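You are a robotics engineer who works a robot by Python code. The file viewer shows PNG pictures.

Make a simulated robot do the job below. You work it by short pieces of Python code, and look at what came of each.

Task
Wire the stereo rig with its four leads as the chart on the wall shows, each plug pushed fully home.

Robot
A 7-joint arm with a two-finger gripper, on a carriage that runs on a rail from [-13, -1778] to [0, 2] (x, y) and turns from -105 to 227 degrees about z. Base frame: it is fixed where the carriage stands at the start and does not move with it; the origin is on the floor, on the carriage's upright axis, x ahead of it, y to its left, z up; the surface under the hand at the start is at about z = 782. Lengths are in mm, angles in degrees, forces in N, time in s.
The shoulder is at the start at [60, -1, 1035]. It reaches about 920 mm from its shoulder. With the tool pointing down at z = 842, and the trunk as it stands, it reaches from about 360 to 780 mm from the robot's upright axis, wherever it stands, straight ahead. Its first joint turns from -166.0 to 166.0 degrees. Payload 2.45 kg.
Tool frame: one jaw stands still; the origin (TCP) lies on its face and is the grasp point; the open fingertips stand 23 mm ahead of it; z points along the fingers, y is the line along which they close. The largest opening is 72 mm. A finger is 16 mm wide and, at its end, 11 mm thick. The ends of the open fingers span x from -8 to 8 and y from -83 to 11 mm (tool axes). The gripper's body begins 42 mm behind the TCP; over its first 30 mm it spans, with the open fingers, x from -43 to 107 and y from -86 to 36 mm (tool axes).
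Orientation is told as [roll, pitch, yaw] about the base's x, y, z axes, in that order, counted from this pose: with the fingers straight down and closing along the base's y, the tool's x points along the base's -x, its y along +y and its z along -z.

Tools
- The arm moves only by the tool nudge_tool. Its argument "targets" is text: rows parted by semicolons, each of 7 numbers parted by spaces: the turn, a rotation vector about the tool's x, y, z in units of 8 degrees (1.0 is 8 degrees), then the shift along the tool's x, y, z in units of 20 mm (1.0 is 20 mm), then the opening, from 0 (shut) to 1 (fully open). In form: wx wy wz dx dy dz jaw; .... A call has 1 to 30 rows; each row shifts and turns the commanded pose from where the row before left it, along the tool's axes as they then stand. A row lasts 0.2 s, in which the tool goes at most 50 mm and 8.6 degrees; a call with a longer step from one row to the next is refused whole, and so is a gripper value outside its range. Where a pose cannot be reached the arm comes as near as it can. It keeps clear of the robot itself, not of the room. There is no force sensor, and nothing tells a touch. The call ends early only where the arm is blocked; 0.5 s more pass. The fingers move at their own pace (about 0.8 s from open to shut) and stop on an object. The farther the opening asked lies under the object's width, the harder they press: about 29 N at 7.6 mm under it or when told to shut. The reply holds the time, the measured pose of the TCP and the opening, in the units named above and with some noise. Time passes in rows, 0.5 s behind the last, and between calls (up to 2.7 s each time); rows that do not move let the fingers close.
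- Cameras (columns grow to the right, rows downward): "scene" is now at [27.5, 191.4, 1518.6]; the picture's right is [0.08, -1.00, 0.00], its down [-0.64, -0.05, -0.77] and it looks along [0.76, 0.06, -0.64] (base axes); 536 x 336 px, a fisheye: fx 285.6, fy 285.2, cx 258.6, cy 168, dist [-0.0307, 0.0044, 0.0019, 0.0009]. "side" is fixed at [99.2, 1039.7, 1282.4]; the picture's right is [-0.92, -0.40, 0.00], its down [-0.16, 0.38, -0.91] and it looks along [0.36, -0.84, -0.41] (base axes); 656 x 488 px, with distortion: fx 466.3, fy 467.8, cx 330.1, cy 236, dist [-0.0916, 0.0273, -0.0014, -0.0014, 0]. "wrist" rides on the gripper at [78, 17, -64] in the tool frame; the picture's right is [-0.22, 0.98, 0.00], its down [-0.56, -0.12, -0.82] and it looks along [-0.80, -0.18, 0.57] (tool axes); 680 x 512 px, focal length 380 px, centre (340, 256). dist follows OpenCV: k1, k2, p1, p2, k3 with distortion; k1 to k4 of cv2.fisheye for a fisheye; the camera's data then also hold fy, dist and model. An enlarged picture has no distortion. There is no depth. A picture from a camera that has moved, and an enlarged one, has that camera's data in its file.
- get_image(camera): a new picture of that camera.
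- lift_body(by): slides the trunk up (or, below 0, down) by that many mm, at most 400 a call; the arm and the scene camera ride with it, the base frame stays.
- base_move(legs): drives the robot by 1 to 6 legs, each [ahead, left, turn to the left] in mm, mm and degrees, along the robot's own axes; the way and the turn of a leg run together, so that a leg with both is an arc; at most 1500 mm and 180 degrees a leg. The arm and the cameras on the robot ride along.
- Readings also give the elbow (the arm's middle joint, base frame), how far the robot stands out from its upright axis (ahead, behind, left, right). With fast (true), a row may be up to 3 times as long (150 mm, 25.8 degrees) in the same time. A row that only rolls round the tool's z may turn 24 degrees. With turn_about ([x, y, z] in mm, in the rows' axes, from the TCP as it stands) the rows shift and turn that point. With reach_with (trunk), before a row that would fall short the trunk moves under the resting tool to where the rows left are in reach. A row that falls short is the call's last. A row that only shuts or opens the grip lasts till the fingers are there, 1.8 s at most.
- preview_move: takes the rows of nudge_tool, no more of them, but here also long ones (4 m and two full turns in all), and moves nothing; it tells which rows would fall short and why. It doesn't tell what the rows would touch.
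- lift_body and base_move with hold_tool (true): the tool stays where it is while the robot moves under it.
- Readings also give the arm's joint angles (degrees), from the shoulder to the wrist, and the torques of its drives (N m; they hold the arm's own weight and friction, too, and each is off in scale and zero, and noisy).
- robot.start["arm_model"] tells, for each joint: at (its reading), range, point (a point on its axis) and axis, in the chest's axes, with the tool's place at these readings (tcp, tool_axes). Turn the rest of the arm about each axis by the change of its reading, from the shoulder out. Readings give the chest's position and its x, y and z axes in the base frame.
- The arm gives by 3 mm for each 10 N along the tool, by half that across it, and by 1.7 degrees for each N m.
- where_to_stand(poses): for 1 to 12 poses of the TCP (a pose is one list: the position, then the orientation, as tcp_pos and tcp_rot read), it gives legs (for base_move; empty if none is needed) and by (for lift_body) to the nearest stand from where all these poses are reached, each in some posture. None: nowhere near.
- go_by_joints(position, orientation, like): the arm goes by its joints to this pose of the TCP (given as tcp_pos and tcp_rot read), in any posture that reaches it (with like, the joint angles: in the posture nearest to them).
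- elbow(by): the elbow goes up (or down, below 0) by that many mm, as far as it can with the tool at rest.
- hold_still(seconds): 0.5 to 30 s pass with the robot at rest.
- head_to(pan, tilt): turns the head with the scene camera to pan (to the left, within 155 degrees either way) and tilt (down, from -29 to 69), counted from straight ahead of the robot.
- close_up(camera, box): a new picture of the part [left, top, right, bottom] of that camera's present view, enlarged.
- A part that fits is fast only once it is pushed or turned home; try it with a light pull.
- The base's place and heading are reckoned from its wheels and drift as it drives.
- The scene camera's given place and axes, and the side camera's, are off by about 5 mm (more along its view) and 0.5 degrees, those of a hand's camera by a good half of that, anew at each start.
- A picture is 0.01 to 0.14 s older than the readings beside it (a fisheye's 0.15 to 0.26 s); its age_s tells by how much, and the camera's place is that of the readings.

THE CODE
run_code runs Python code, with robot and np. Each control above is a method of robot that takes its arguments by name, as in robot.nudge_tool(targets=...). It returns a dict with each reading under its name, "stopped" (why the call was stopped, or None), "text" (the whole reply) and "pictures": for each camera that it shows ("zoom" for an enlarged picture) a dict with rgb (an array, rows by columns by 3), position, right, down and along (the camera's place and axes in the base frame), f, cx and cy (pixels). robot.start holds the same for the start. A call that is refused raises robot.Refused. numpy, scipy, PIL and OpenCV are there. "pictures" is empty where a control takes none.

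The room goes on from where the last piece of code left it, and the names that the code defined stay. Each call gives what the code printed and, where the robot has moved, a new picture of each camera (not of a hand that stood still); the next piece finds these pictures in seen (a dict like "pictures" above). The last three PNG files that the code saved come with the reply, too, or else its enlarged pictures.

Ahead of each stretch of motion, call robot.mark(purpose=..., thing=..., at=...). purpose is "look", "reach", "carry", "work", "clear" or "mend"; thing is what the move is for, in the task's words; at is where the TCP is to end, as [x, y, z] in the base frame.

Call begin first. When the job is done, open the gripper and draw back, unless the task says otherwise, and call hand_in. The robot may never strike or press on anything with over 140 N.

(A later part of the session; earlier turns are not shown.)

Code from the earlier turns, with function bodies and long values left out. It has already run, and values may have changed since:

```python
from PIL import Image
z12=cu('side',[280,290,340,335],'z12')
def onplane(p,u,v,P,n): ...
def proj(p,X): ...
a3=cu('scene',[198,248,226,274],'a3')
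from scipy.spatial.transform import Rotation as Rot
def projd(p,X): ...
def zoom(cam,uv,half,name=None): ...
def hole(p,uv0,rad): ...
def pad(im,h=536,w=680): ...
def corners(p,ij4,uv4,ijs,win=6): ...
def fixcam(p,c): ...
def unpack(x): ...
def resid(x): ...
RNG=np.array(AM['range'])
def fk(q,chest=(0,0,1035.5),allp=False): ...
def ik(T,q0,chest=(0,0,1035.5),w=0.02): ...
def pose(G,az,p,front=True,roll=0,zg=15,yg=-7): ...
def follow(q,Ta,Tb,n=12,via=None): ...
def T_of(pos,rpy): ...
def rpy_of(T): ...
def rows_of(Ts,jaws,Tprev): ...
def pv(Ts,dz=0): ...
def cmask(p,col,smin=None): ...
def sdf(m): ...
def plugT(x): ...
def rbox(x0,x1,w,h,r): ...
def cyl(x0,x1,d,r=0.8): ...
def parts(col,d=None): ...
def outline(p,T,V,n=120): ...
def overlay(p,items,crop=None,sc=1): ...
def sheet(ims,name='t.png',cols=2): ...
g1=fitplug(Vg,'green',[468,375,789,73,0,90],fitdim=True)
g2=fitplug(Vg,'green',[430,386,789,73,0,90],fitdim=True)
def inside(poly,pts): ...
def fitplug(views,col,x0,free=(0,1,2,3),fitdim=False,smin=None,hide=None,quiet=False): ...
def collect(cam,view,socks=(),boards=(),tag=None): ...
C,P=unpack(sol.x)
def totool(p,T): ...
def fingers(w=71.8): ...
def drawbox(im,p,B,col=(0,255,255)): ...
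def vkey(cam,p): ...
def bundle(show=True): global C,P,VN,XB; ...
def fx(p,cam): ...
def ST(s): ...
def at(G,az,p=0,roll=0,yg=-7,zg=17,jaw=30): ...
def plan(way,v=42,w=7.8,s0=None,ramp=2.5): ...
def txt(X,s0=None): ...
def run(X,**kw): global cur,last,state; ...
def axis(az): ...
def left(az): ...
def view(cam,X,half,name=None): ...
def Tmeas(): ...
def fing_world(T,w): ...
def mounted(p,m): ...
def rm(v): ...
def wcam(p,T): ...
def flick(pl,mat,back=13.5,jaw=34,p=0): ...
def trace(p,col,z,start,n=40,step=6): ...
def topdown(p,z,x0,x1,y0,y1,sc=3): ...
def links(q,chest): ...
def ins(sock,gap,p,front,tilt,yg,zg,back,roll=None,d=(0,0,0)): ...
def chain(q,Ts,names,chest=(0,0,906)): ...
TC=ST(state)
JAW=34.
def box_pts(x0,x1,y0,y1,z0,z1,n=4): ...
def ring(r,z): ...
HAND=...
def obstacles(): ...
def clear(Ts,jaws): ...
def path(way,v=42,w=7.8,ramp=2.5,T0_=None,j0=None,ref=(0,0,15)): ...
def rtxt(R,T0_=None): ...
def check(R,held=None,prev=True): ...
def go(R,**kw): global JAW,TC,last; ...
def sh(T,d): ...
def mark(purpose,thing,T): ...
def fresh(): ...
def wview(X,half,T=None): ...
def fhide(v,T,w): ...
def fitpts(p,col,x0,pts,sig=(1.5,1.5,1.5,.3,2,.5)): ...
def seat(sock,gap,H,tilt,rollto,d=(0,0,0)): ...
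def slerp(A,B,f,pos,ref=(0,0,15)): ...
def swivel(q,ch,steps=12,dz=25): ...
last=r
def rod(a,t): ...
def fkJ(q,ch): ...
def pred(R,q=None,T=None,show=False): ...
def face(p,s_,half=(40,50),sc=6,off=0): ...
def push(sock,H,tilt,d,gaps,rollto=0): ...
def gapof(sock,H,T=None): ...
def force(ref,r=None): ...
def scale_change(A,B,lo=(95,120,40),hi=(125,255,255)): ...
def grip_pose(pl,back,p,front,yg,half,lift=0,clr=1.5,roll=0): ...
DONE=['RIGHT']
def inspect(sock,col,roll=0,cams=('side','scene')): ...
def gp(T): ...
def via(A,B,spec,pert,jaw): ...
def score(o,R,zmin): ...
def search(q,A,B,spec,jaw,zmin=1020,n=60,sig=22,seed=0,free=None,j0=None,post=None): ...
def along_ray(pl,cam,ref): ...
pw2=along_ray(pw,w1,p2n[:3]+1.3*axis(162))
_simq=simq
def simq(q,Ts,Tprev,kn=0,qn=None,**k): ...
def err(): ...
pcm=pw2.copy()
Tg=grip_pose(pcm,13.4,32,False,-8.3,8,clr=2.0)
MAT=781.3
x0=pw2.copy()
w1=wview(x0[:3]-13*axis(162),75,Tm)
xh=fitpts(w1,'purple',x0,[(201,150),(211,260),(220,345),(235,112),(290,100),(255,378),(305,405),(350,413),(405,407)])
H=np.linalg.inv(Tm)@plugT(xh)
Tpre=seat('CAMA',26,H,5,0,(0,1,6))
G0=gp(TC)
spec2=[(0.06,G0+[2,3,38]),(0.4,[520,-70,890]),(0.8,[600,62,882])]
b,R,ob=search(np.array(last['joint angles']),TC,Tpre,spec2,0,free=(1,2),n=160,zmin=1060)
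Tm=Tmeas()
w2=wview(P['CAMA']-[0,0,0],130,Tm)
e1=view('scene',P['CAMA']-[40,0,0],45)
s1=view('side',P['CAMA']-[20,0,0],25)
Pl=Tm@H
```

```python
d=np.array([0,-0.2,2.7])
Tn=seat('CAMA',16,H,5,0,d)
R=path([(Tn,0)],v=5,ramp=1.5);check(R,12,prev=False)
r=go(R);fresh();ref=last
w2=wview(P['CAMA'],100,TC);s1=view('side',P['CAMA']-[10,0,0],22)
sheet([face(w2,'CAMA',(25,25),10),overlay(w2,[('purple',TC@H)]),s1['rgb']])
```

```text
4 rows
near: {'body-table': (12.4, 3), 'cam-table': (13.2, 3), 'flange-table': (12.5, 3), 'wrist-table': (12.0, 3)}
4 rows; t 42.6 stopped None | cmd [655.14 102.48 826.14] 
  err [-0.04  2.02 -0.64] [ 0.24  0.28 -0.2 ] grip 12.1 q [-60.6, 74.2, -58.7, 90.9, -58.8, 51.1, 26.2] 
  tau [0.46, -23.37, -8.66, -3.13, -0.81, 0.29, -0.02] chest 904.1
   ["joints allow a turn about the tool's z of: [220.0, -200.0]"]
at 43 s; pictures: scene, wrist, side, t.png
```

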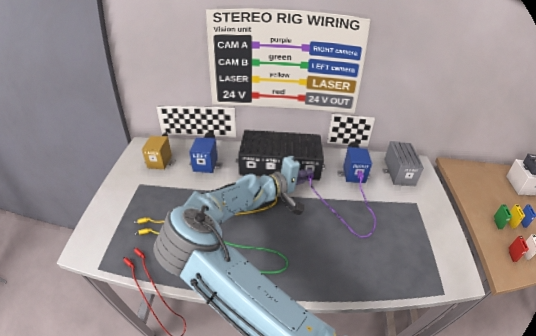

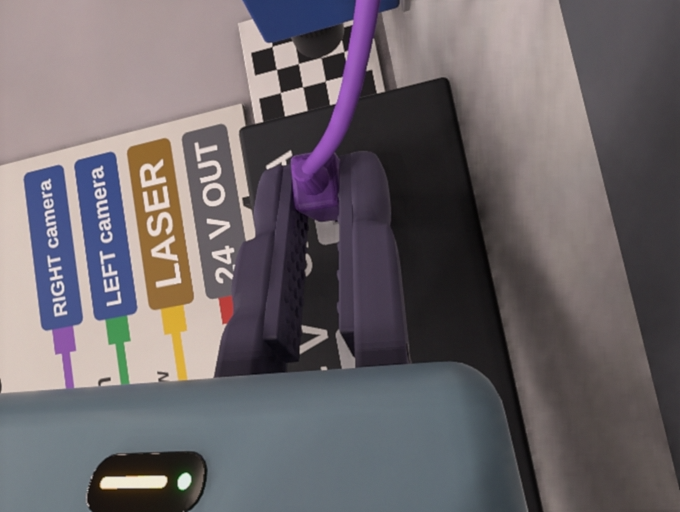

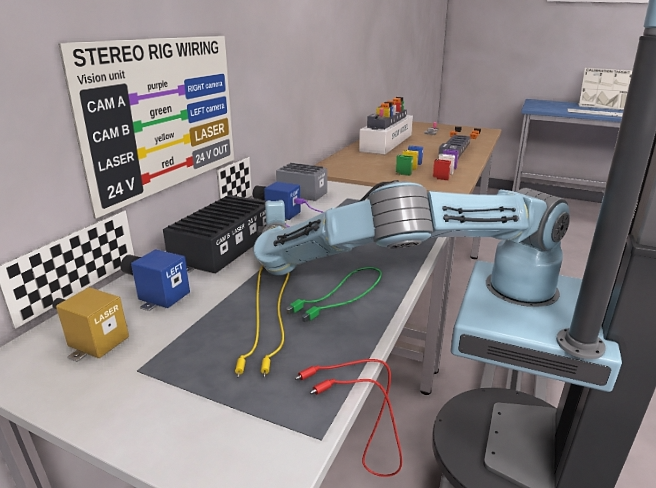

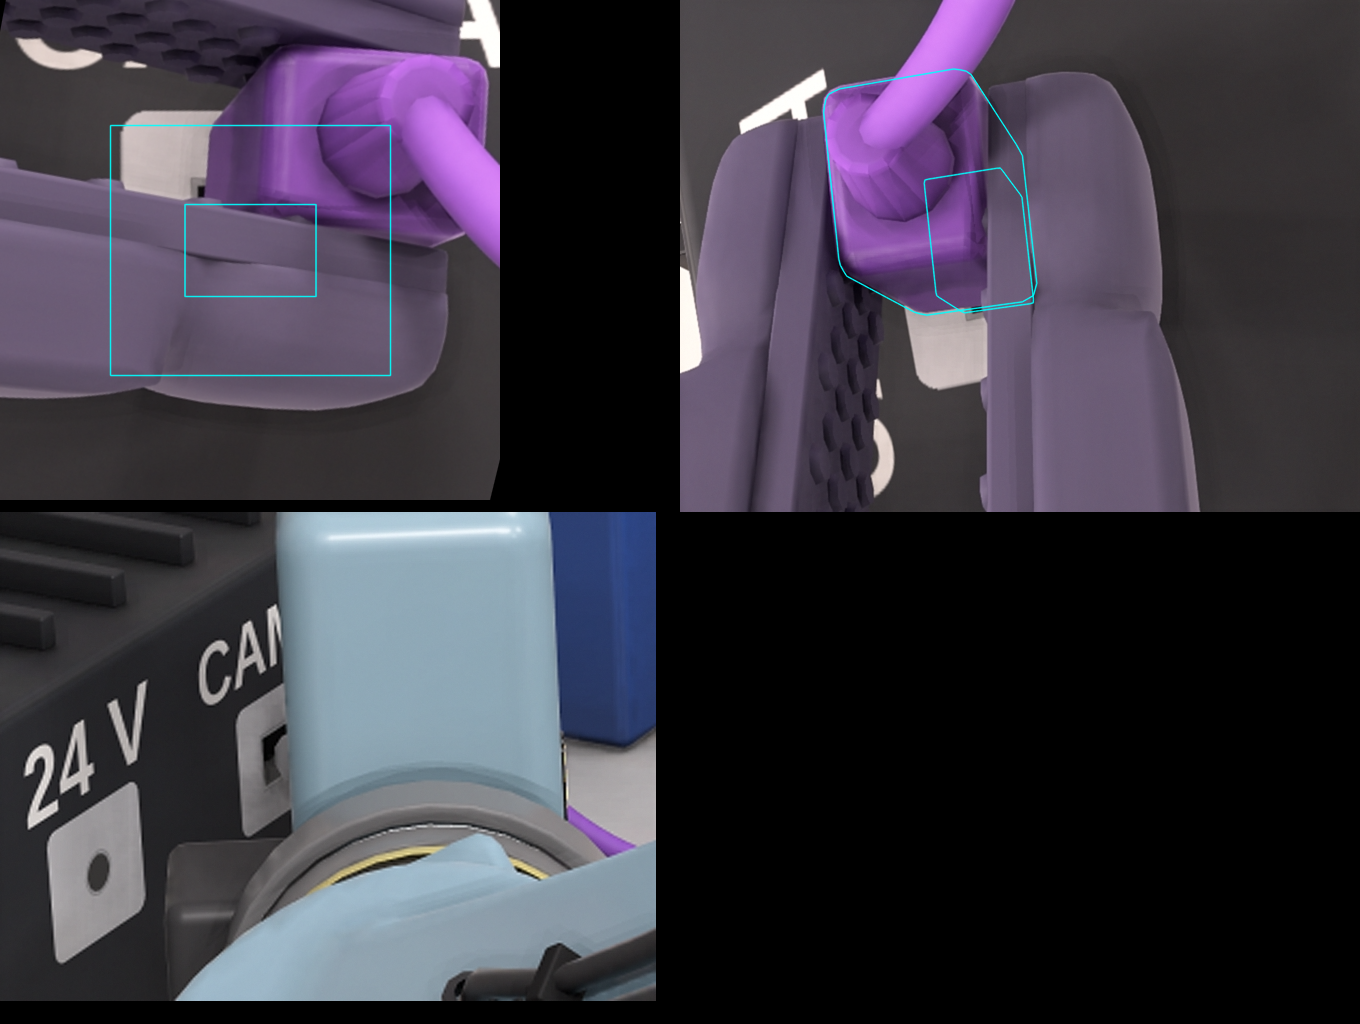

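```python
d=np.array([0,-1.1,1.9])
R=push('CAMA',H,[5,5,5,4.8,4.5,4.2,4,4,4],d,[14.5,12.5,10,7,4,1,-2,-4,-5])
mark('work','purple lead, push the plug home in CAM A',R[-1][0])
r=go(R);print('force',force(ref),'gap',gapof('CAMA',H));fresh()
w2=wview(P['CAMA'],110,Tmeas());wA=robot.close_up(camera='wrist',box=[200,60,520,300])['pictures']['zoom']
sheet([face(w2,'CAMA',(25,25),10),overlay(w2,[('purple',Tmeas()@H)])])
```

```text
9 rows; t 44.6 stopped None | cmd [676.16 101.35 824.5 ] 
  err [-4.46  2.85 -0.6 ] [ 0.1  -0.27 -0.7 ] grip 11.6 q [-58.5, 75.9, -58.7, 86.7, -58.5, 53.3, 24.6] 
  tau [2.64, -26.61, -11.67, -8.4, -2.68, -1.92, 0.01] chest 904.9
   ["joints allow a turn about the tool's z of: [220.0, -200.0]"]
force [18.74 -0.38  4.21] gap [-0.31  1.39  1.61]
at 45 s; pictures: scene, wrist, side, t.png
```

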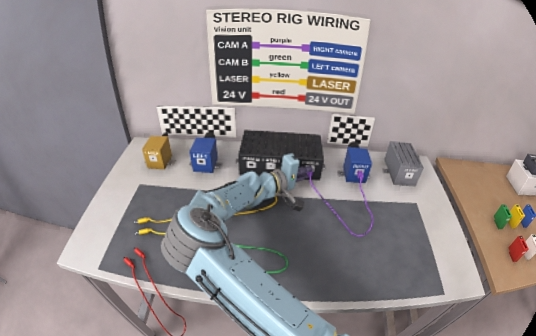

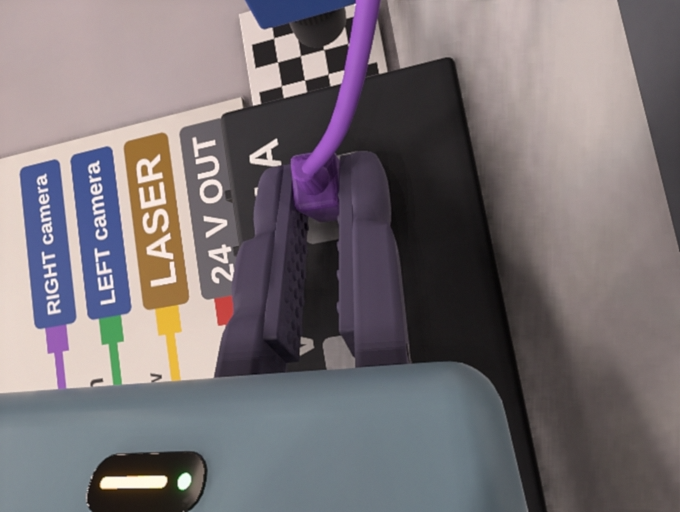

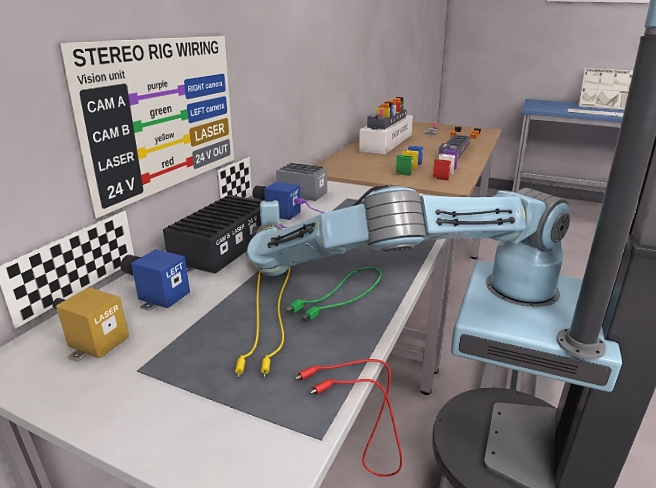

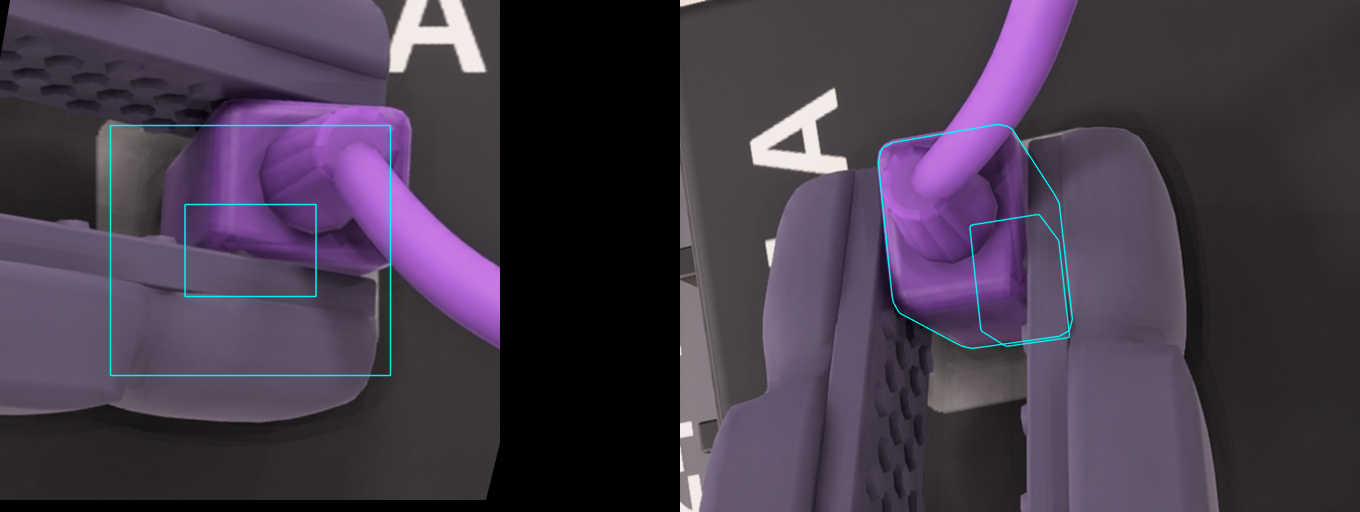

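```python
g0=gapof('CAMA',H)[0]
R=push('CAMA',H,4,d,[-2,0.5,1.8]);mark('work','purple lead, light pull on the plug in CAM A',R[-1][0]);r=go(R);g1_=gapof('CAMA',H);print('force',force(ref),'gap',g1_)
wB=robot.close_up(camera='wrist',box=[200,60,520,300])['pictures']['zoom']
def release(sock,H,d,rollto,tilt=4,out=26,jaw=23.):
    T1=seat(sock,-0.2,H,tilt,rollto,d);zt=T1[:3,2].copy();zt[2]=0;zt/=np.linalg.norm(zt)
    return T1,zt,[(T1,0.),(T1,jaw)]+path([(sh(T1,-zt*4+[0,0,-1.3]),jaw),(sh(T1,-zt*out+[0,0,-0.5]),jaw),(sh(T1,-zt*(out+12)+[0,0,26]),jaw)],T0_=T1,j0=jaw,v=14,ramp=1.5)
if g1_[0]-g0<1.0:
    T1,zt,R=release('CAMA',H,d,0);check(R,prev=False);pred(R)
    mark('clear','purple lead, plug in CAM A',R[-1][0]);r=go(R);DONE.append('CAMA')
fresh();w2=wview(P['CAMA']-[15,0,0],100,Tmeas())
sheet([wA['rgb'],wB['rgb'],w2['rgb']])
```

```text
3 rows; t 45.3 stopped None | cmd [669.37 101.41 824.55] 
  err [ 2.13  2.49 -0.55] [ 0.14 -0.13  0.  ] grip 11.6 q [-58.8, 75.7, -58.9, 87.6, -58.9, 52.2, 25.4] 
  tau [1.14, -24.2, -10.3, -2.32, -1.11, 0.53, 0.12] chest 904.5
   ["joints allow a turn about the tool's z of: [220.0, -200.0]"]
force [-1.27 -1.43  2.73] gap [-0.32  1.39  1.64]
8 rows
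near: {'body-table': (8.7, 2), 'motor-VU': (8.8, 1), 'cam-table': (9.0, 2), 'flange-table': (7.5, 2), 'wrist-table': (5.9, 2), 'fing-VU': (4.7, 1), 'motor-table': (19.7, 2)}
pred q [-63.  73. -59.  88. -59.  56.  21.] elbow [ 270.  334. 1007.] min elbow z 984.0 max err 0.0 limit margin [101.  42.  88.  59. 105. 108. 147.]
8 rows; t 47.4 stopped None | cmd [651.74 133.93 850.51] 
  err [ 0.56  1.27 -0.81] [ 0.09 -0.04  0.  ] grip 22.7 q [-62.6, 72.6, -59.2, 88.4, -58.8, 56.2, 21.2] 
  tau [0.67, -23.32, -8.05, -3.44, -0.96, 0.36, 0.01] chest 904.5
   ["joints allow a turn about the tool's z of: [220.0, -200.0]"]
at 47 s; pictures: scene, wrist, side, t.png
```

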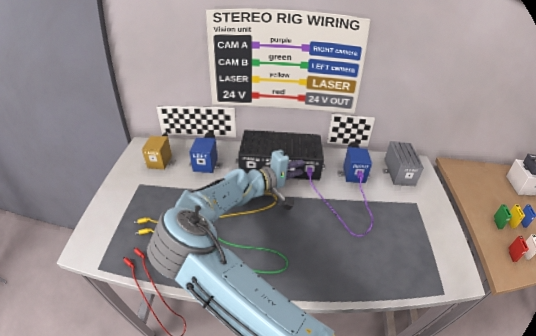

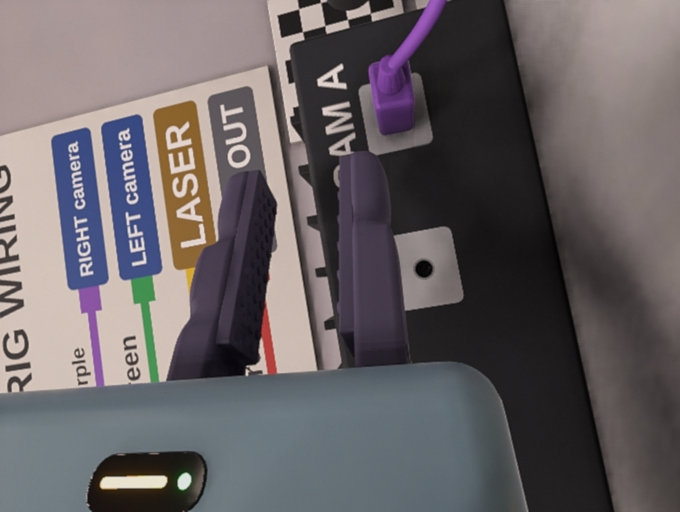

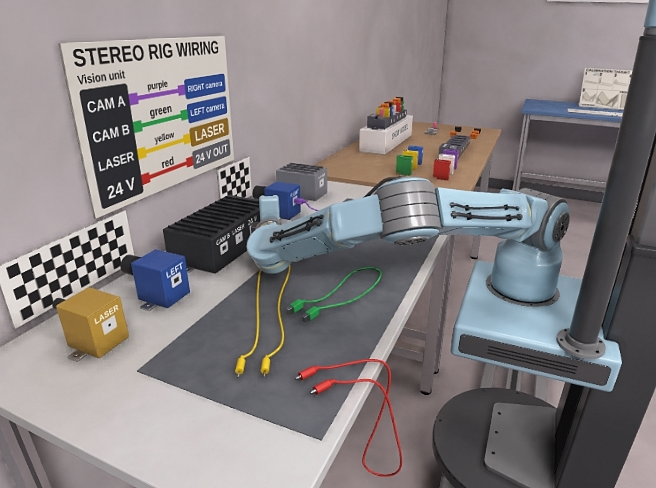

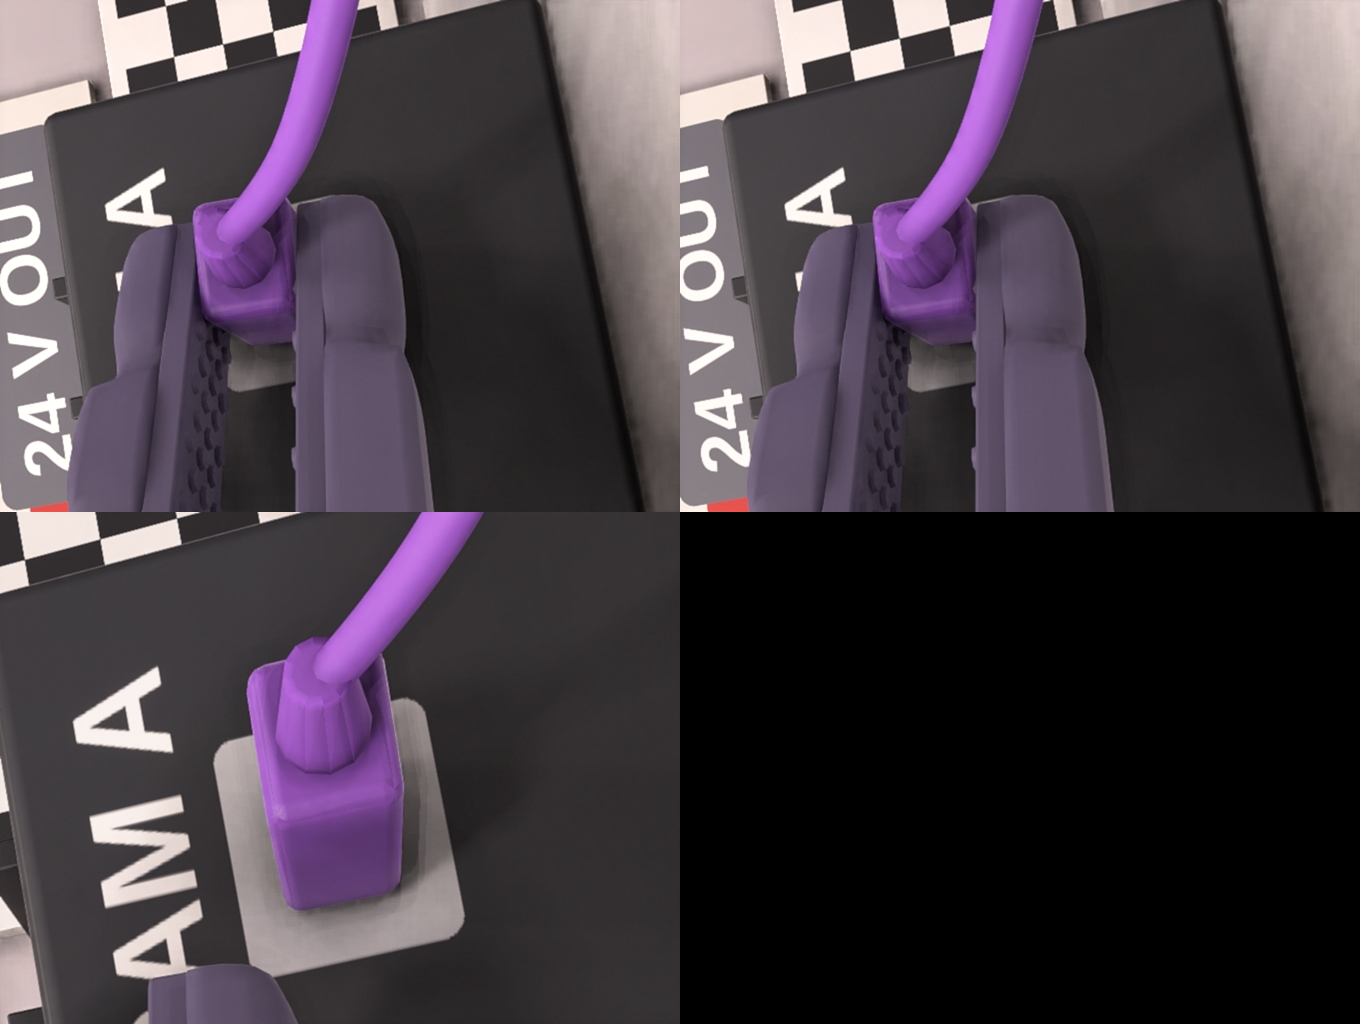

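```python
sg=view('side',(g1[:3]+g2[:3])/2-[0,10,0],30)
Vg=[fx(a3,'scene'),fx(z12,'side')]
g1=fitplug(Vg,'green',g1,free=(0,1,2,3));g2=fitplug(Vg,'green',g2,free=(0,1,2,3))
_=fitplug([sg],'green',g1,free=(0,1,3));_=fitplug([sg],'green',g2,free=(0,1,3))
PG=53
def gpick(pl,yg=-8.3,lift=0,clr=2.0): return grip_pose(pl,14.5,PG,True,yg,8,lift=lift,clr=clr)
Tg=gpick(g2,-6);Hn=np.linalg.inv(Tg)@plugT(np.r_[g2[:2],MAT+8,g2[3],0,90]);print(Hn)
F=fing_world(Tg,12)[0];print('finger front corner behind shoulder',((g2[:3]-F)@axis(g2[3])).min())
clear([Tg],[22])
for s_ in('LEFT','CAMB'):
    T=seat(s_,-2,Hn,4,180,(0,0,1.5));print(s_,T[:3,:3].round(2).tolist());clear([T],[12])
Th=gpick(g2,-10,lift=28)
print('turn',np.degrees(Rot.from_matrix(Th[:3,:3]@TC[:3,:3].T).as_rotvec()))
Tpre=seat('LEFT',24,Hn,5,180,(0,0,6));print('carry turn',np.degrees(Rot.from_matrix(Tpre[:3,:3]@Tg[:3,:3].T).as_rotvec()))
spec=[(0.25,[590,190,905]),(0.7,[470,330,890])]
R=path(via(TC,Th,spec,np.zeros((2,3)),24));o=pred(R,show=True)
G0=gp(Tg);specc=[(0.06,G0+[3,0,36]),(0.45,[510,395,880]),(0.82,[600,412,872])]
Rc=path(via(Tg,Tpre,specc,np.zeros((3,3)),0),T0_=Tg,j0=0);o2=pred([(Tg,0)]+Rc,o[-1,:7],Th,show=True)
```

```text
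green [469.74 373.73 788.35  75.55   0.    90.  ]  med res 0.12
green [431.16 384.14 788.35  75.26   0.    90.  ]  med res 0.12
green [469.85 373.68 788.35  75.4    0.    90.  ]  med res 0.13
green [431.21 384.13 788.35  75.26   0.    90.  ]  med res 0.14
[[ 0.6   0.8   0.    8.73]
 [-0.   -0.    1.   -6.  ]
 [ 0.8  -0.6  -0.   35.23]
 [ 0.    0.    0.    1.  ]]
finger front corner behind shoulder 10.20181182882464
near: {'motor-table': (13.2, 0), 'fing-table': (2.0, 0)}
LEFT [[0.59, -0.06, 0.8], [-0.8, -0.04, 0.59], [-0.0, -1.0, -0.07]]
near: {'body-table': (10.5, 0), 'cam-table': (11.0, 0), 'cam-VU': (18.1, 0), 'flange-table': (9.6, 0), 'wrist-table': (8.3, 0), 'fing-LEFT': (7.2, 0)}
CAMB [[0.59, -0.06, 0.8], [-0.8, -0.04, 0.59], [-0.0, -1.0, -0.07]]
near: {'body-table': (10.5, 0), 'cam-table': (11.0, 0), 'cam-VU': (19.6, 0), 'flange-table': (9.6, 0), 'wrist-table': (8.3, 0), 'fing-VU': (5.6, 0)}
turn [-120.47   18.63  126.6 ]
carry turn [ 71.89  59.1  -62.82]
[[ -64.   73.  -60.   90.  -60.   55.   22.  265.  337. 1007.    0.]
 [ -66.   73.  -62.   93.  -63.   51.   25.  249.  347. 1005.    0.]
 [ -71.   75.  -66.   99.  -68.   45.   30.  221.  363.  997.    0.]
 [ -76.   77.  -70.  104.  -74.   39.   37.  193.  377.  982.    0.]
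 [ -80.   81.  -75.  109.  -82.   32.   47.  166.  390.  958.    0.]
 [ -84.   86.  -80.  114.  -94.   25.   61.  139.  399.  924.    0.]
 [ -87.   89.  -82.  118. -115.   26.   78.  120.  403.  909.    0.]
 [ -89.   87.  -80.  122. -131.   34.   85.  106.  405.  918.    0.]
 [ -91.   86.  -79.  126. -143.   42.   88.   94.  406.  925.    0.]
 [ -92.   86.  -78.  129. -154.   49.   90.   83.  406.  927.    0.]
 [ -93.   86.  -79.  132. -164.   56.   90.   73.  407.  927.    0.]
 [ -88.   55.  -57.  135. -164.   88.   42.  101.  342. 1123.   55.]
 [ -72.   32.   -7.  142.  -51.   15.   90.  140.  235. 1228.  323.]
 [-147.  118.  -81.  128. -141.   -7.  126. -217.  226.  709.  288.]
 [-103.  118. -147.  125.  -56. -157.   59.   -4.  369.  742.  253.]
 [ -93.  111. -103.  140.   28.  -96.  -17.   78.  383.  765.    0.]
 [ -91.  110. -104.  140.   32. -107.  -17.   88.  385.  774.    0.]
 [ -90.  108. -104.  139.   37. -119.  -17.   98.  389.  788.    0.]
 [ -89.  105. -103.  138.   40. -130.  -17.  107.  393.  806.    0.]
 [ -88.  102. -102.  137.   42. -140.  -18.  114.  397.  827.    0.]
 [ -87.   99. -101.  135.   43. -149.  -19.  120.  399.  848.    0.]
 [ -86.   96. -100.  133.   41. -157.  -20.  126.  400.  866.    0.]
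 [ -85.   95. -100.  130.   39. -162.  -22.  133.  400.  877.    0.]
 [ -85.   94.  -99.  128.   35. -163.  -25.  136.  400.  886.    0.]
 [ -84.   93.  -99.  127.   34. -164.  -26.  137.  400.  888.    0.]]
pred q [ -84.   93.  -99.  127.   34. -164.  -26.] elbow [137. 400. 888.] min elbow z 709.0 max err 323.0 limit margin [17.  0.  0.  5.  0.  0. 46.]
[[ -85.   96.  -97.  128.   36. -162.  -27.  131.  399.  863.    0.]
 [ -85.   95.  -97.  128.   36. -162.  -26.  132.  400.  872.    0.]
 [ -85.   92.  -98.  129.   34. -162.  -24.  134.  401.  896.    0.]
 [ -84.   89.  -97.  128.   33. -159.  -20.  138.  400.  914.    0.]
 [ -84.   88.  -97.  127.   32. -155.  -16.  142.  399.  920.    0.]
 [ -83.   88.  -96.  125.   32. -149.  -12.  146.  398.  921.    0.]
 [ -83.   89.  -96.  124.   32. -143.   -8.  149.  398.  917.    0.]
 [ -82.   90.  -96.  122.   31. -136.   -4.  151.  397.  911.    0.]
 [ -82.   91.  -95.  121.   30. -129.   -1.  153.  397.  903.    0.]
 [ -82.   92.  -94.  119.   29. -122.    2.  154.  397.  896.    0.]
 [ -82.   92.  -93.  117.   28. -114.    4.  156.  396.  892.    0.]
 [ -82.   92.  -92.  115.   27. -107.    7.  158.  395.  889.    0.]
 [ -81.   92.  -91.  113.   25.  -99.    9.  160.  395.  888.    0.]
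 [ -81.   92.  -90.  110.   23.  -91.   12.  163.  394.  888.    0.]
 [ -80.   92.  -89.  107.   21.  -83.   14.  168.  393.  887.    0.]
 [ -79.   93.  -87.  103.   20.  -74.   15.  175.  390.  881.    0.]
 [ -78.   93.  -85.  100.   20.  -69.   16.  180.  388.  877.    0.]
 [ -78.   94.  -85.   99.   20.  -68.   16.  182.  388.  875.    0.]]
pred q [-78.  94. -85.  99.  20. -68.  16.] elbow [182. 388. 875.] min elbow z 863.0 max err 0.0 limit margin [ 79.  22.  49.  18. 128.   2. 145.]
at 47 s; pictures: 230_zoom.png
```

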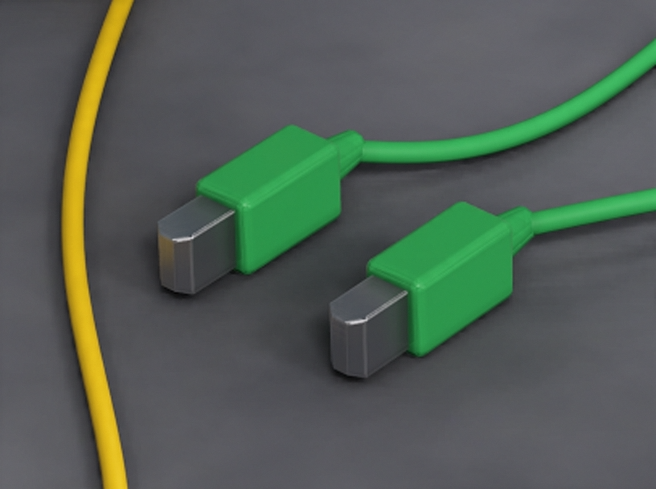

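```python
def gpick(pl,yg=-8.3,lift=0,clr=2.0): return grip_pose(pl,9.3,PG,True,yg,8,lift=lift,clr=clr)
Tg=gpick(g2,-6);Hn=np.linalg.inv(Tg)@plugT(np.r_[g2[:2],MAT+8,g2[3],0,90]);Th=gpick(g2,-10,lift=30)
for s_ in('LEFT','CAMB'): clear([seat(s_,-2,Hn,4,180,(0,0,1.5))],[12])
CH=np.array([0,0,904.5])
def iks(T,j3,n=14,seed=0):
    rng=np.random.default_rng(seed);out=[]
    for k in range(n):
        q=np.array([-np.degrees(np.arctan2(T[1,3],T[0,3]))+j3*0.5,45,j3,100,rng.uniform(-170,170),rng.choice([-1,1])*rng.uniform(20,120),rng.uniform(-170,170)])
        for it in range(60):
            A,J,ps=fkJ(q,CH);e=np.r_[(T[:3,3]-A[:3,3])/1000,Rot.from_matrix(T[:3,:3]@A[:3,:3].T).as_rotvec()];J=J.copy();J[:,2]=0
            dq=np.degrees(J.T@np.linalg.solve(J@J.T+1e-4*np.eye(6),e));q=q+dq*min(1,25/max(np.abs(dq).max(),1e-9))
            if np.abs(e).max()<1e-5: break
        q[4:]=(q[4:]+180)%360-180
        if np.abs(e).max()<1e-4 and (q>RNG[:,0]).all() and (q<RNG[:,1]).all() and not any(np.abs(q-o).max()<2 for o in out): out.append(q)
    return out
Tpre=seat('LEFT',24,Hn,5,180,(0,0,6));G0=gp(Tg);specc=[(0.06,G0+[3,0,36]),(0.45,[510,395,880]),(0.82,[600,412,872])]
Rc=[(Tg,0)]+path(via(Tg,Tpre,specc,np.zeros((3,3)),0),T0_=Tg,j0=0)+[(seat('LEFT',-3,Hn,4,180),0)]
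qnow=np.array(last['joint angles']);print(qnow)
for j3 in(-60,-40,-20,0,20,40,60):
    for q in iks(Th,j3):
        o=simq(q,[x[0] for x in Rc],Th,sub=2);m=np.minimum(o[:,:7]-RNG[:,0],RNG[:,1]-o[:,:7]).min()
        print(q.round(),'far',np.abs(q-qnow).max().round(),'-> end',o[-1,:7].round(),'elbow min',o[:,9].min().round(),'margin',m.round(),'err',o[:,10].max().round(1))
```

```text
near: {'body-table': (10.2, 0), 'cam-table': (10.7, 0), 'cam-VU': (12.9, 0), 'flange-table': (9.3, 0), 'wrist-table': (8.0, 0), 'fing-LEFT': (2.0, 0)}
near: {'body-table': (10.2, 0), 'cam-table': (10.7, 0), 'cam-VU': (14.4, 0), 'flange-table': (9.3, 0), 'wrist-table': (8.0, 0), 'fing-VU': (0.4, 0)}
[-62.6  72.6 -59.2  88.4 -58.8  56.2  21.2]
[-76.  49. -60. 127.  93.  88.  21.] far 152.0 -> end [-55.  63. -35.  93. 160.  67. 103.] elbow min 1063.0 margin 4.0 err 0.0
[ -76.   49.  -60.  127.  -35.  -88. -108.] far 144.0 -> end [-48.  59. -22.  93.  15. -66. -51.] elbow min 1083.0 margin 19.0 err 0.0
[-63.  38. -40. 127.  99.  69.  19.] far 157.0 -> end [-45.  58. -19.  93. 159.  66.  90.] elbow min 1086.0 margin 4.0 err 0.0
[ -63.   38.  -40.  127.  -43.  -69. -123.] far 144.0 -> end [-37.  57.  -7.  93.  14. -65. -65.] elbow min 1094.0 margin 19.0 err 0.0
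[-48.  33. -20. 127. 104.  56.  16.] far 162.0 -> end [-35.  57.  -3.  93. 158.  65.  77.] elbow min 1095.0 margin 4.0 err 0.0
[ -48.   33.  -20.  127.  -46.  -56. -134.] far 156.0 -> end [-27.  57.   9.  93.  13. -64. -78.] elbow min 1094.0 margin 19.0 err 0.0
[-32.  32.   0. 127. 109.  46.  11.] far 168.0 -> end [-23.  58.  15.  93. 158.  64.  63.] elbow min 1090.0 margin 4.0 err 0.0
[ -32.   32.    0.  127.  -47.  -46. -145.] far 166.0 -> end [-17.  60.  26.  93.  12. -63. -92.] elbow min 1078.0 margin 19.0 err 0.0
[-17.  33.  20. 127. 117.  35.   4.] far 176.0 -> end [-12.  62.  34.  93. 158.  63.  46.] elbow min 1065.0 margin 4.0 err 0.0
[ -17.   33.   20.  127.  -45.  -35. -158.] far 179.0 -> end [  -6.   66.   44.   93.   11.  -62. -110.] elbow min 1043.0 margin 9.0 err 0.0
[ -1.  38.  40. 127. 134.  25. -12.] far 192.0 -> end [ -0.  73.  56.  93. 158.  60.  24.] elbow min 1003.0 margin 4.0 err 0.0
[ 12.  49.  60. 127.   9. -18. 127.] far 119.0 -> end [  6. 111. 105.  93.  13. -56. 171.] elbow min 765.0 margin 0.0 err 0.0
at 47 s; pictures: none, as the robot has not moved
```

```python
def jointpath(q0,q1,n=24):
    Ts=[];el=[]
    for t in np.linspace(0,1,n+1)[1:]:
        A,J,ps=fkJ(q0+(q1-q0)*t,CH);Ts.append(A);el.append(ps[3])
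    return Ts,np.array(el)
Th=gpick(g2,-10,lift=38)
for j3 in(-40,-20,0):
    q1=[q for q in iks(Th,j3) if q[5]<0][0];Ts,el=jointpath(qnow,q1);print(q1.round());clear(Ts,[23]*len(Ts))
    print(np.array([np.r_[gp(T),T[:3,2]*100] for T in Ts[1::2]]).round().astype(int).tolist())
    rot=sum(np.degrees(Rot.from_matrix(a[:3,:3].T@b[:3,:3]).magnitude()) for a,b in zip(Ts,Ts[1:]));print('turn',rot)
    o=simq(qnow,Ts,fkJ(qnow,CH)[0],sub=2);print('by rows ->',o[-1].round(),o[:,9].min().round())
```

```text
[ -64.   37.  -40.  127.  -45.  -68. -123.]
near: {'fing-VU': (0.0, 3), 'fing-plugCAMA': (18.9, 0), 'body-table': (8.6, 9), 'motor-table': (-1.3, 10), 'body-VU': (7.9, 5), 'fing-table': (-22.4, 13)}
[[667, 127, 837, 59, -79, -18], [669, 137, 823, 65, -70, -31], [666, 151, 808, 69, -58, -42], [659, 170, 794, 72, -45, -53], [646, 193, 783, 72, -30, -63], [629, 218, 776, 70, -14, -70], [607, 246, 772, 66, 3, -75], [581, 274, 774, 60, 20, -77], [550, 301, 781, 52, 36, -77], [515, 326, 793, 43, 52, -74], [477, 348, 811, 32, 66, -68], [437, 366, 833, 20, 77, -60]]
turn 204.31875324462723
by rows -> [ -79.   51.  -65.  127.  -34.  -92. -103.  155.  315. 1146.    0.] 1022.0
[ -48.   32.  -20.  127.  -48.  -55. -133.]
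near: {'fing-VU': (0.7, 4), 'fing-plugCAMA': (14.1, 1), 'body-table': (-13.6, 10), 'motor-table': (-23.6, 10), 'fing-table': (-50.2, 12), 'body-VU': (1.5, 4), 'flange-table': (13.4, 9)}
[[665, 120, 829, 57, -80, -20], [665, 124, 807, 61, -72, -34], [660, 134, 786, 63, -61, -47], [651, 151, 768, 64, -49, -59], [638, 173, 754, 64, -34, -69], [620, 199, 746, 62, -18, -77], [599, 229, 744, 58, 0, -81], [573, 260, 749, 53, 17, -83], [544, 291, 761, 47, 34, -81], [511, 320, 779, 39, 51, -77], [476, 345, 804, 30, 65, -70], [437, 366, 833, 20, 77, -60]]
turn 211.31530043597704
by rows -> [ -74.   44.  -55.  127.  -39.  -81. -112.  174.  278. 1181.    0.] 1022.0
[ -32.   30.    0.  127.  -49.  -45. -143.]
near: {'fing-VU': (4.8, 3), 'fing-plugCAMA': (4.9, 2), 'body-table': (-41.2, 10), 'motor-table': (-50.9, 9), 'body-VU': (0.4, 4), 'flange-table': (-12.9, 9), 'fing-table': (-83.1, 12)}
[[663, 112, 818, 54, -81, -22], [660, 110, 787, 56, -74, -38], [652, 117, 759, 57, -64, -52], [640, 133, 736, 56, -51, -65], [625, 155, 720, 55, -36, -75], [607, 183, 712, 52, -20, -83], [586, 216, 712, 49, -2, -87], [562, 250, 722, 45, 16, -88], [535, 283, 740, 41, 34, -85], [506, 315, 765, 35, 50, -79], [473, 343, 797, 28, 65, -71], [437, 366, 833, 20, 77, -60]]
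turn 219.12633522777557
by rows -> [ -66.   38.  -43.  127.  -44.  -70. -121.  196.  236. 1208.    0.] 1021.0
at 47 s; pictures: none, as the robot has not moved
```

```python
Th=gpick(g2,-10,lift=28)
def putat(T,pos): A=T.copy();A[:3,3]=np.array(pos,float)-A[:3,:3]@[0,0,15];return A
def search2(q,A,vias,B,jaw,zmin=1020,n=80,sig=12,seed=0,j0=None,w=8.2,free=None,post=None,extra=()):
    rng=np.random.default_rng(seed);free=range(len(vias)) if free is None else free
    def ev(pert):
        way=[]
        for T,pr in zip(vias,pert):
            M=T.copy();M[:3,:3]=Rot.from_rotvec(np.radians(pr)).as_matrix()@T[:3,:3];way.append((putat(M,gp(T)),jaw))
        R=path(way+[(B,jaw)],T0_=A,j0=jaw if j0 is None else j0,w=w,v=45,ramp=2);o=simq(q,[x[0] for x in R]+list(extra),A,sub=2)
        low=min((np.vstack(list(HAND.values()))@T[:3,:3].T+T[:3,3])[:,2].min() for T,_ in R[2:-3])
        ang=sum(np.degrees(Rot.from_matrix(a[0][:3,:3].T@b_[0][:3,:3]).magnitude()) for a,b_ in zip(R,R[1:]))
        return score(o,R,zmin)*1.0+ang*0.02+max(0,MAT+25-low)*0.3+(post(o) if post else 0),R,o
    best=np.zeros((len(vias),3));bs,bR,bo=ev(best)
    for i in range(n):
        c=best.copy();s_=sig*(1.2-i/n);common=rng.normal(0,s_,3)
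        for k in free: c[k]+=common*0.8+rng.normal(0,s_*0.4,3)
        s,R,o=ev(c)
        if s<bs: best,bs,bR,bo=c,s,R,o
    print('score',round(bs,1),'rows',len(bR),'pert',best.round().tolist(),'end',bo[-1].round(),'min elbow',bo[len(bo)//3:,9].min().round(),'margin',np.minimum(bo[:,:7]-RNG[:,0],RNG[:,1]-bo[:,:7]).min(0).round());return bR,bo
q1=[q for q in iks(Th,-10) if q[5]<0][0];Ts,el=jointpath(qnow,q1)
vias=[putat(Ts[5],[625,175,895]),putat(Ts[11],[560,260,900]),putat(Ts[17],[485,335,875])]
R,o=search2(qnow,TC,vias,Th,24,j0=23,post=lambda o:max(0,abs(o[-1,2])-45)*0.05+(20 if o[-1,5]>0 else 0));print(o[::3].round());check(R)
```

```text
score 32.2 rows 28 pert [[8.0, -29.0, -7.0], [5.0, -3.0, 23.0], [4.0, -11.0, 25.0]] end [ -44.   33.  -14.  127.  -47.  -53. -137.  246.  166. 1227.    0.] min elbow 1196.0 margin [ 90.  47.  88.  20.  83. 109.  35.]
[[ -63.   71.  -59.   90.  -59.   55.   20.  265.  335. 1015.    0.]
 [ -70.   59.  -58.  100.  -66.   43.   11.  211.  328. 1094.    0.]
 [ -74.   50.  -56.  107.  -73.   28.    3.  182.  302. 1151.    0.]
 [ -73.   41.  -53.  112.  -80.   15.   -7.  174.  261. 1196.    0.]
 [ -60.   30.  -36.  113.  -76.   12.  -39.  194.  187. 1241.    0.]
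 [ -39.   24.   -9.  113.  -64.   14.  -78.  218.  120. 1261.    0.]
 [ -38.   22.   -6.  117.  -70.    2.  -87.  212.  112. 1266.    0.]
 [ -44.   23.  -15.  120.  -69.  -18.  -98.  206.  128. 1263.    0.]
 [ -44.   27.  -15.  123.  -59.  -37. -119.  221.  144. 1251.    0.]
 [ -44.   33.  -14.  127.  -47.  -53. -137.  246.  166. 1227.    0.]]
28 rows
near: {}
every row is in reach
at 47 s; pictures: scene, wrist, side
```

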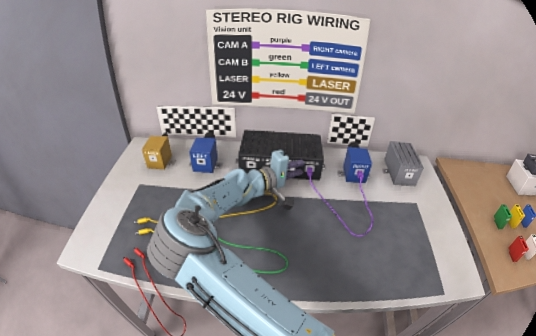

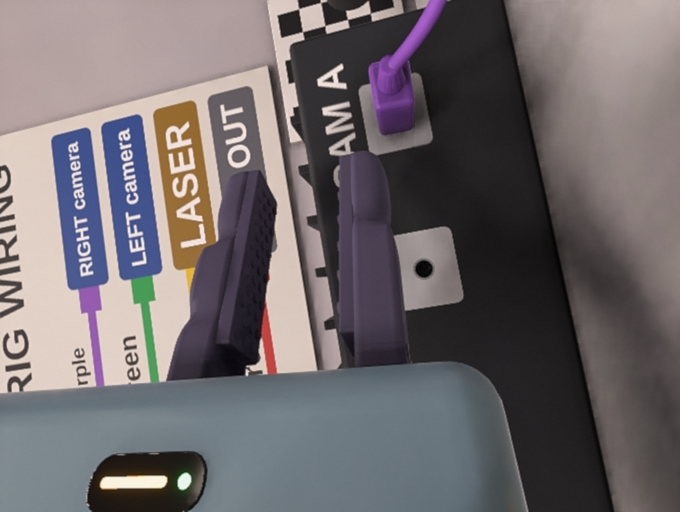

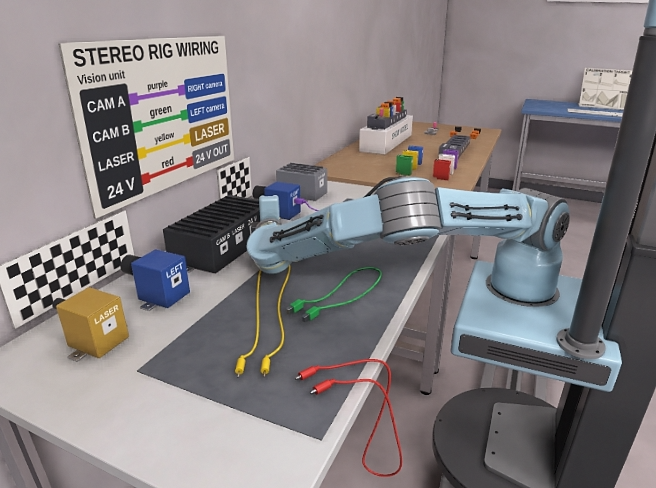

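```python
mark('reach','green lead, first plug',Th);r=go(R);fresh()
Tm=Tmeas();w1=wview((g2[:3]*0.7+g1[:3]*0.3)-10*axis(75),150,Tm)
hid=[fhide(w1,Tm,24)]
gw=fitplug([w1],'green',g2,free=(0,1,2,3),hide=hid);print(gw-g2);gw1=fitplug([w1],'green',g1,free=(0,1,2,3),hide=hid);print(gw1-g1)
x,vs=inspect('CAMA','purple');s1=view('side',g2[:3]+[0,-30,30],50)
sheet([overlay(w1,[('green',gw),('green',gw1)]),s1['rgb']]+[overlay(v,[('purple',x)]) for v in vs])
```

```text
28 rows; t 53.4 stopped None | cmd [433.66 354.34 831.53] 
  err [ 0.44  3.46 -0.93] [ 0.26 -0.19 -0.22] grip 22.7 q [-44.8, 32.8, -14.9, 126.8, -45.8, -53.6, -137.5] 
  tau [1.04, -18.1, -0.59, -4.5, 0.12, -0.75, 0.26] chest 904.6
   ["joints allow a turn about the tool's z of: [360.0, -150.0]"]
green [430.09 384.81 787.67  75.31   0.    90.  ]  med res 0.05
[-1.07  0.67 -0.68  0.05  0.    0.  ]
green [469.32 374.38 787.72  75.07   0.    90.  ]  med res 0.06
[-0.43  0.65 -0.64 -0.48  0.    0.  ]
at 53 s; pictures: scene, wrist, side, t.png
```

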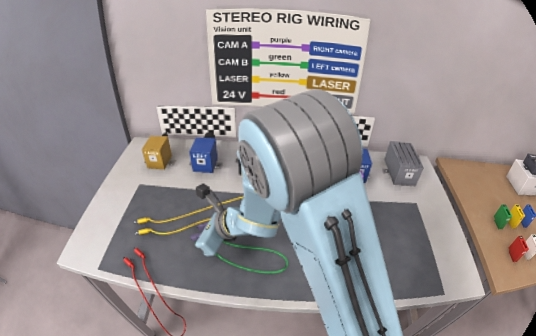

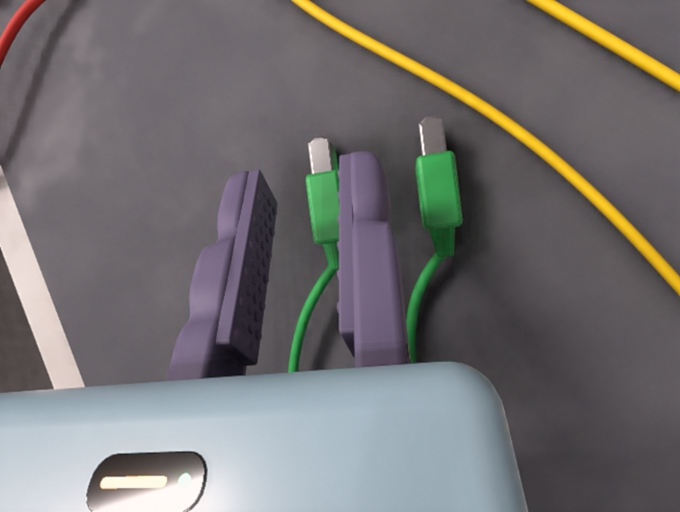

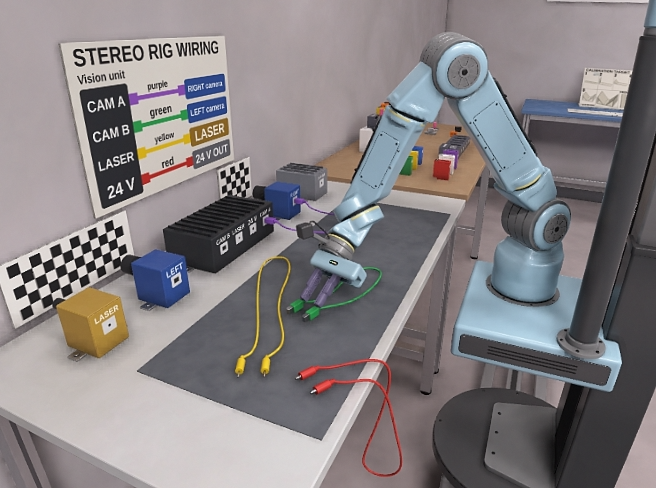

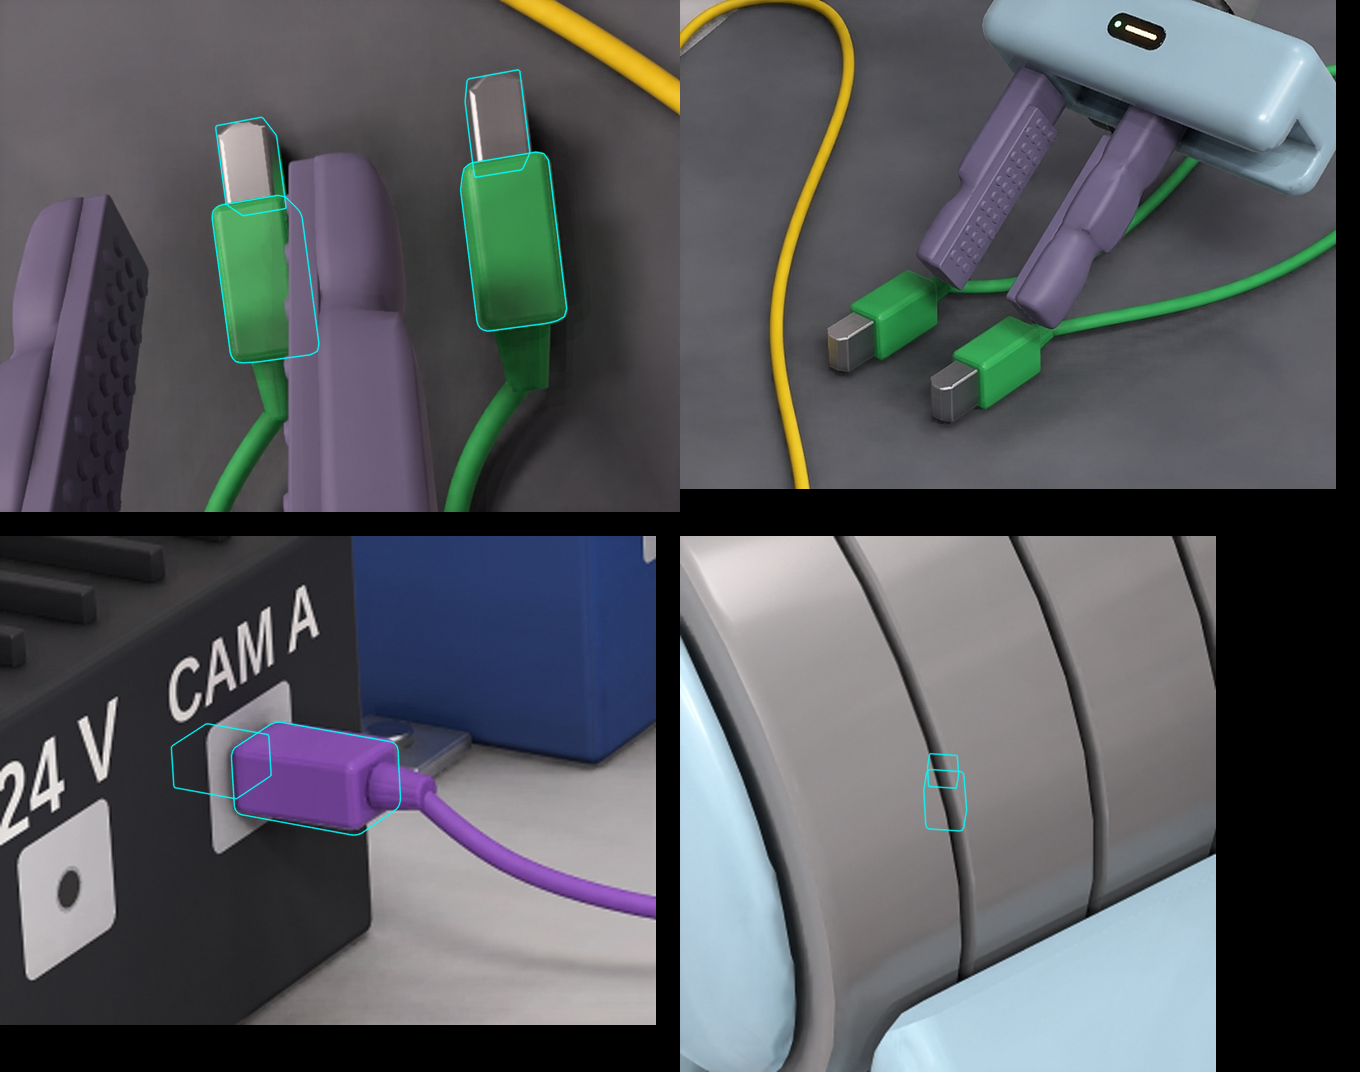

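```python
def take(col,plm,Tfun,half,thing,up=0.4,jaw=22):
    global MAT
    pc_=plm.copy();pc_[:3]-=err();m=MAT;MAT=pc_[2]-half+up
    Tg=Tfun(pc_,0);Ta=Tfun(pc_,13);MAT=m
    R=path([(Ta,JAW),(Tg,JAW)],v=9,ramp=1.5)+[(Tg,0.)]
    mark('reach',thing,Tg);go(R);fresh()
take('green',gw,lambda pl,l:gpick(pl,-8.3 if l==0 else -9,lift=l),8,'green lead, first plug')
def inhand(col,x0,half=110,free=(0,1,2,3,4),w=12):
    Tm=Tmeas();w1=wview(x0[:3]-8*axis(x0[3]),half,Tm)
    xh=fitplug([w1],col,x0,free=free,hide=[fhide(w1,Tm,w)]);return w1,xh,np.linalg.inv(Tm)@plugT(xh)
x0=gw.copy();x0[:3]-=2*left(x0[3])
w1,xh,H=inhand('green',x0);print(H)
s1=view('side',x0[:3]+[0,-20,10],35)
sheet([overlay(w1,[('green',xh)]),overlay(s1,[('green',xh)])])
```

```text
6 rows; t 55.4 stopped None | cmd [430.53 351.98 803.23] 
  err [ 0.87  1.32 -0.13] [ 0.28 -0.13  0.01] grip 12.0 q [-44.2, 36.4, -14.6, 127.7, -41.6, -57.1, -141.3] 
  tau [0.93, -18.52, -0.78, -4.42, 0.2, -0.64, 0.15] chest 904.6
   ["joints allow a turn about the tool's z of: [360.0, -140.0]"]
green [432.8  383.14 789.38  75.28   0.58  90.  ]  med res 0.03
[[ 0.61  0.8  -0.    6.47]
 [ 0.    0.    1.   -6.22]
 [ 0.8  -0.61  0.   31.62]
 [ 0.    0.    0.    1.  ]]
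at 55 s; pictures: scene, wrist, side, t.png
```

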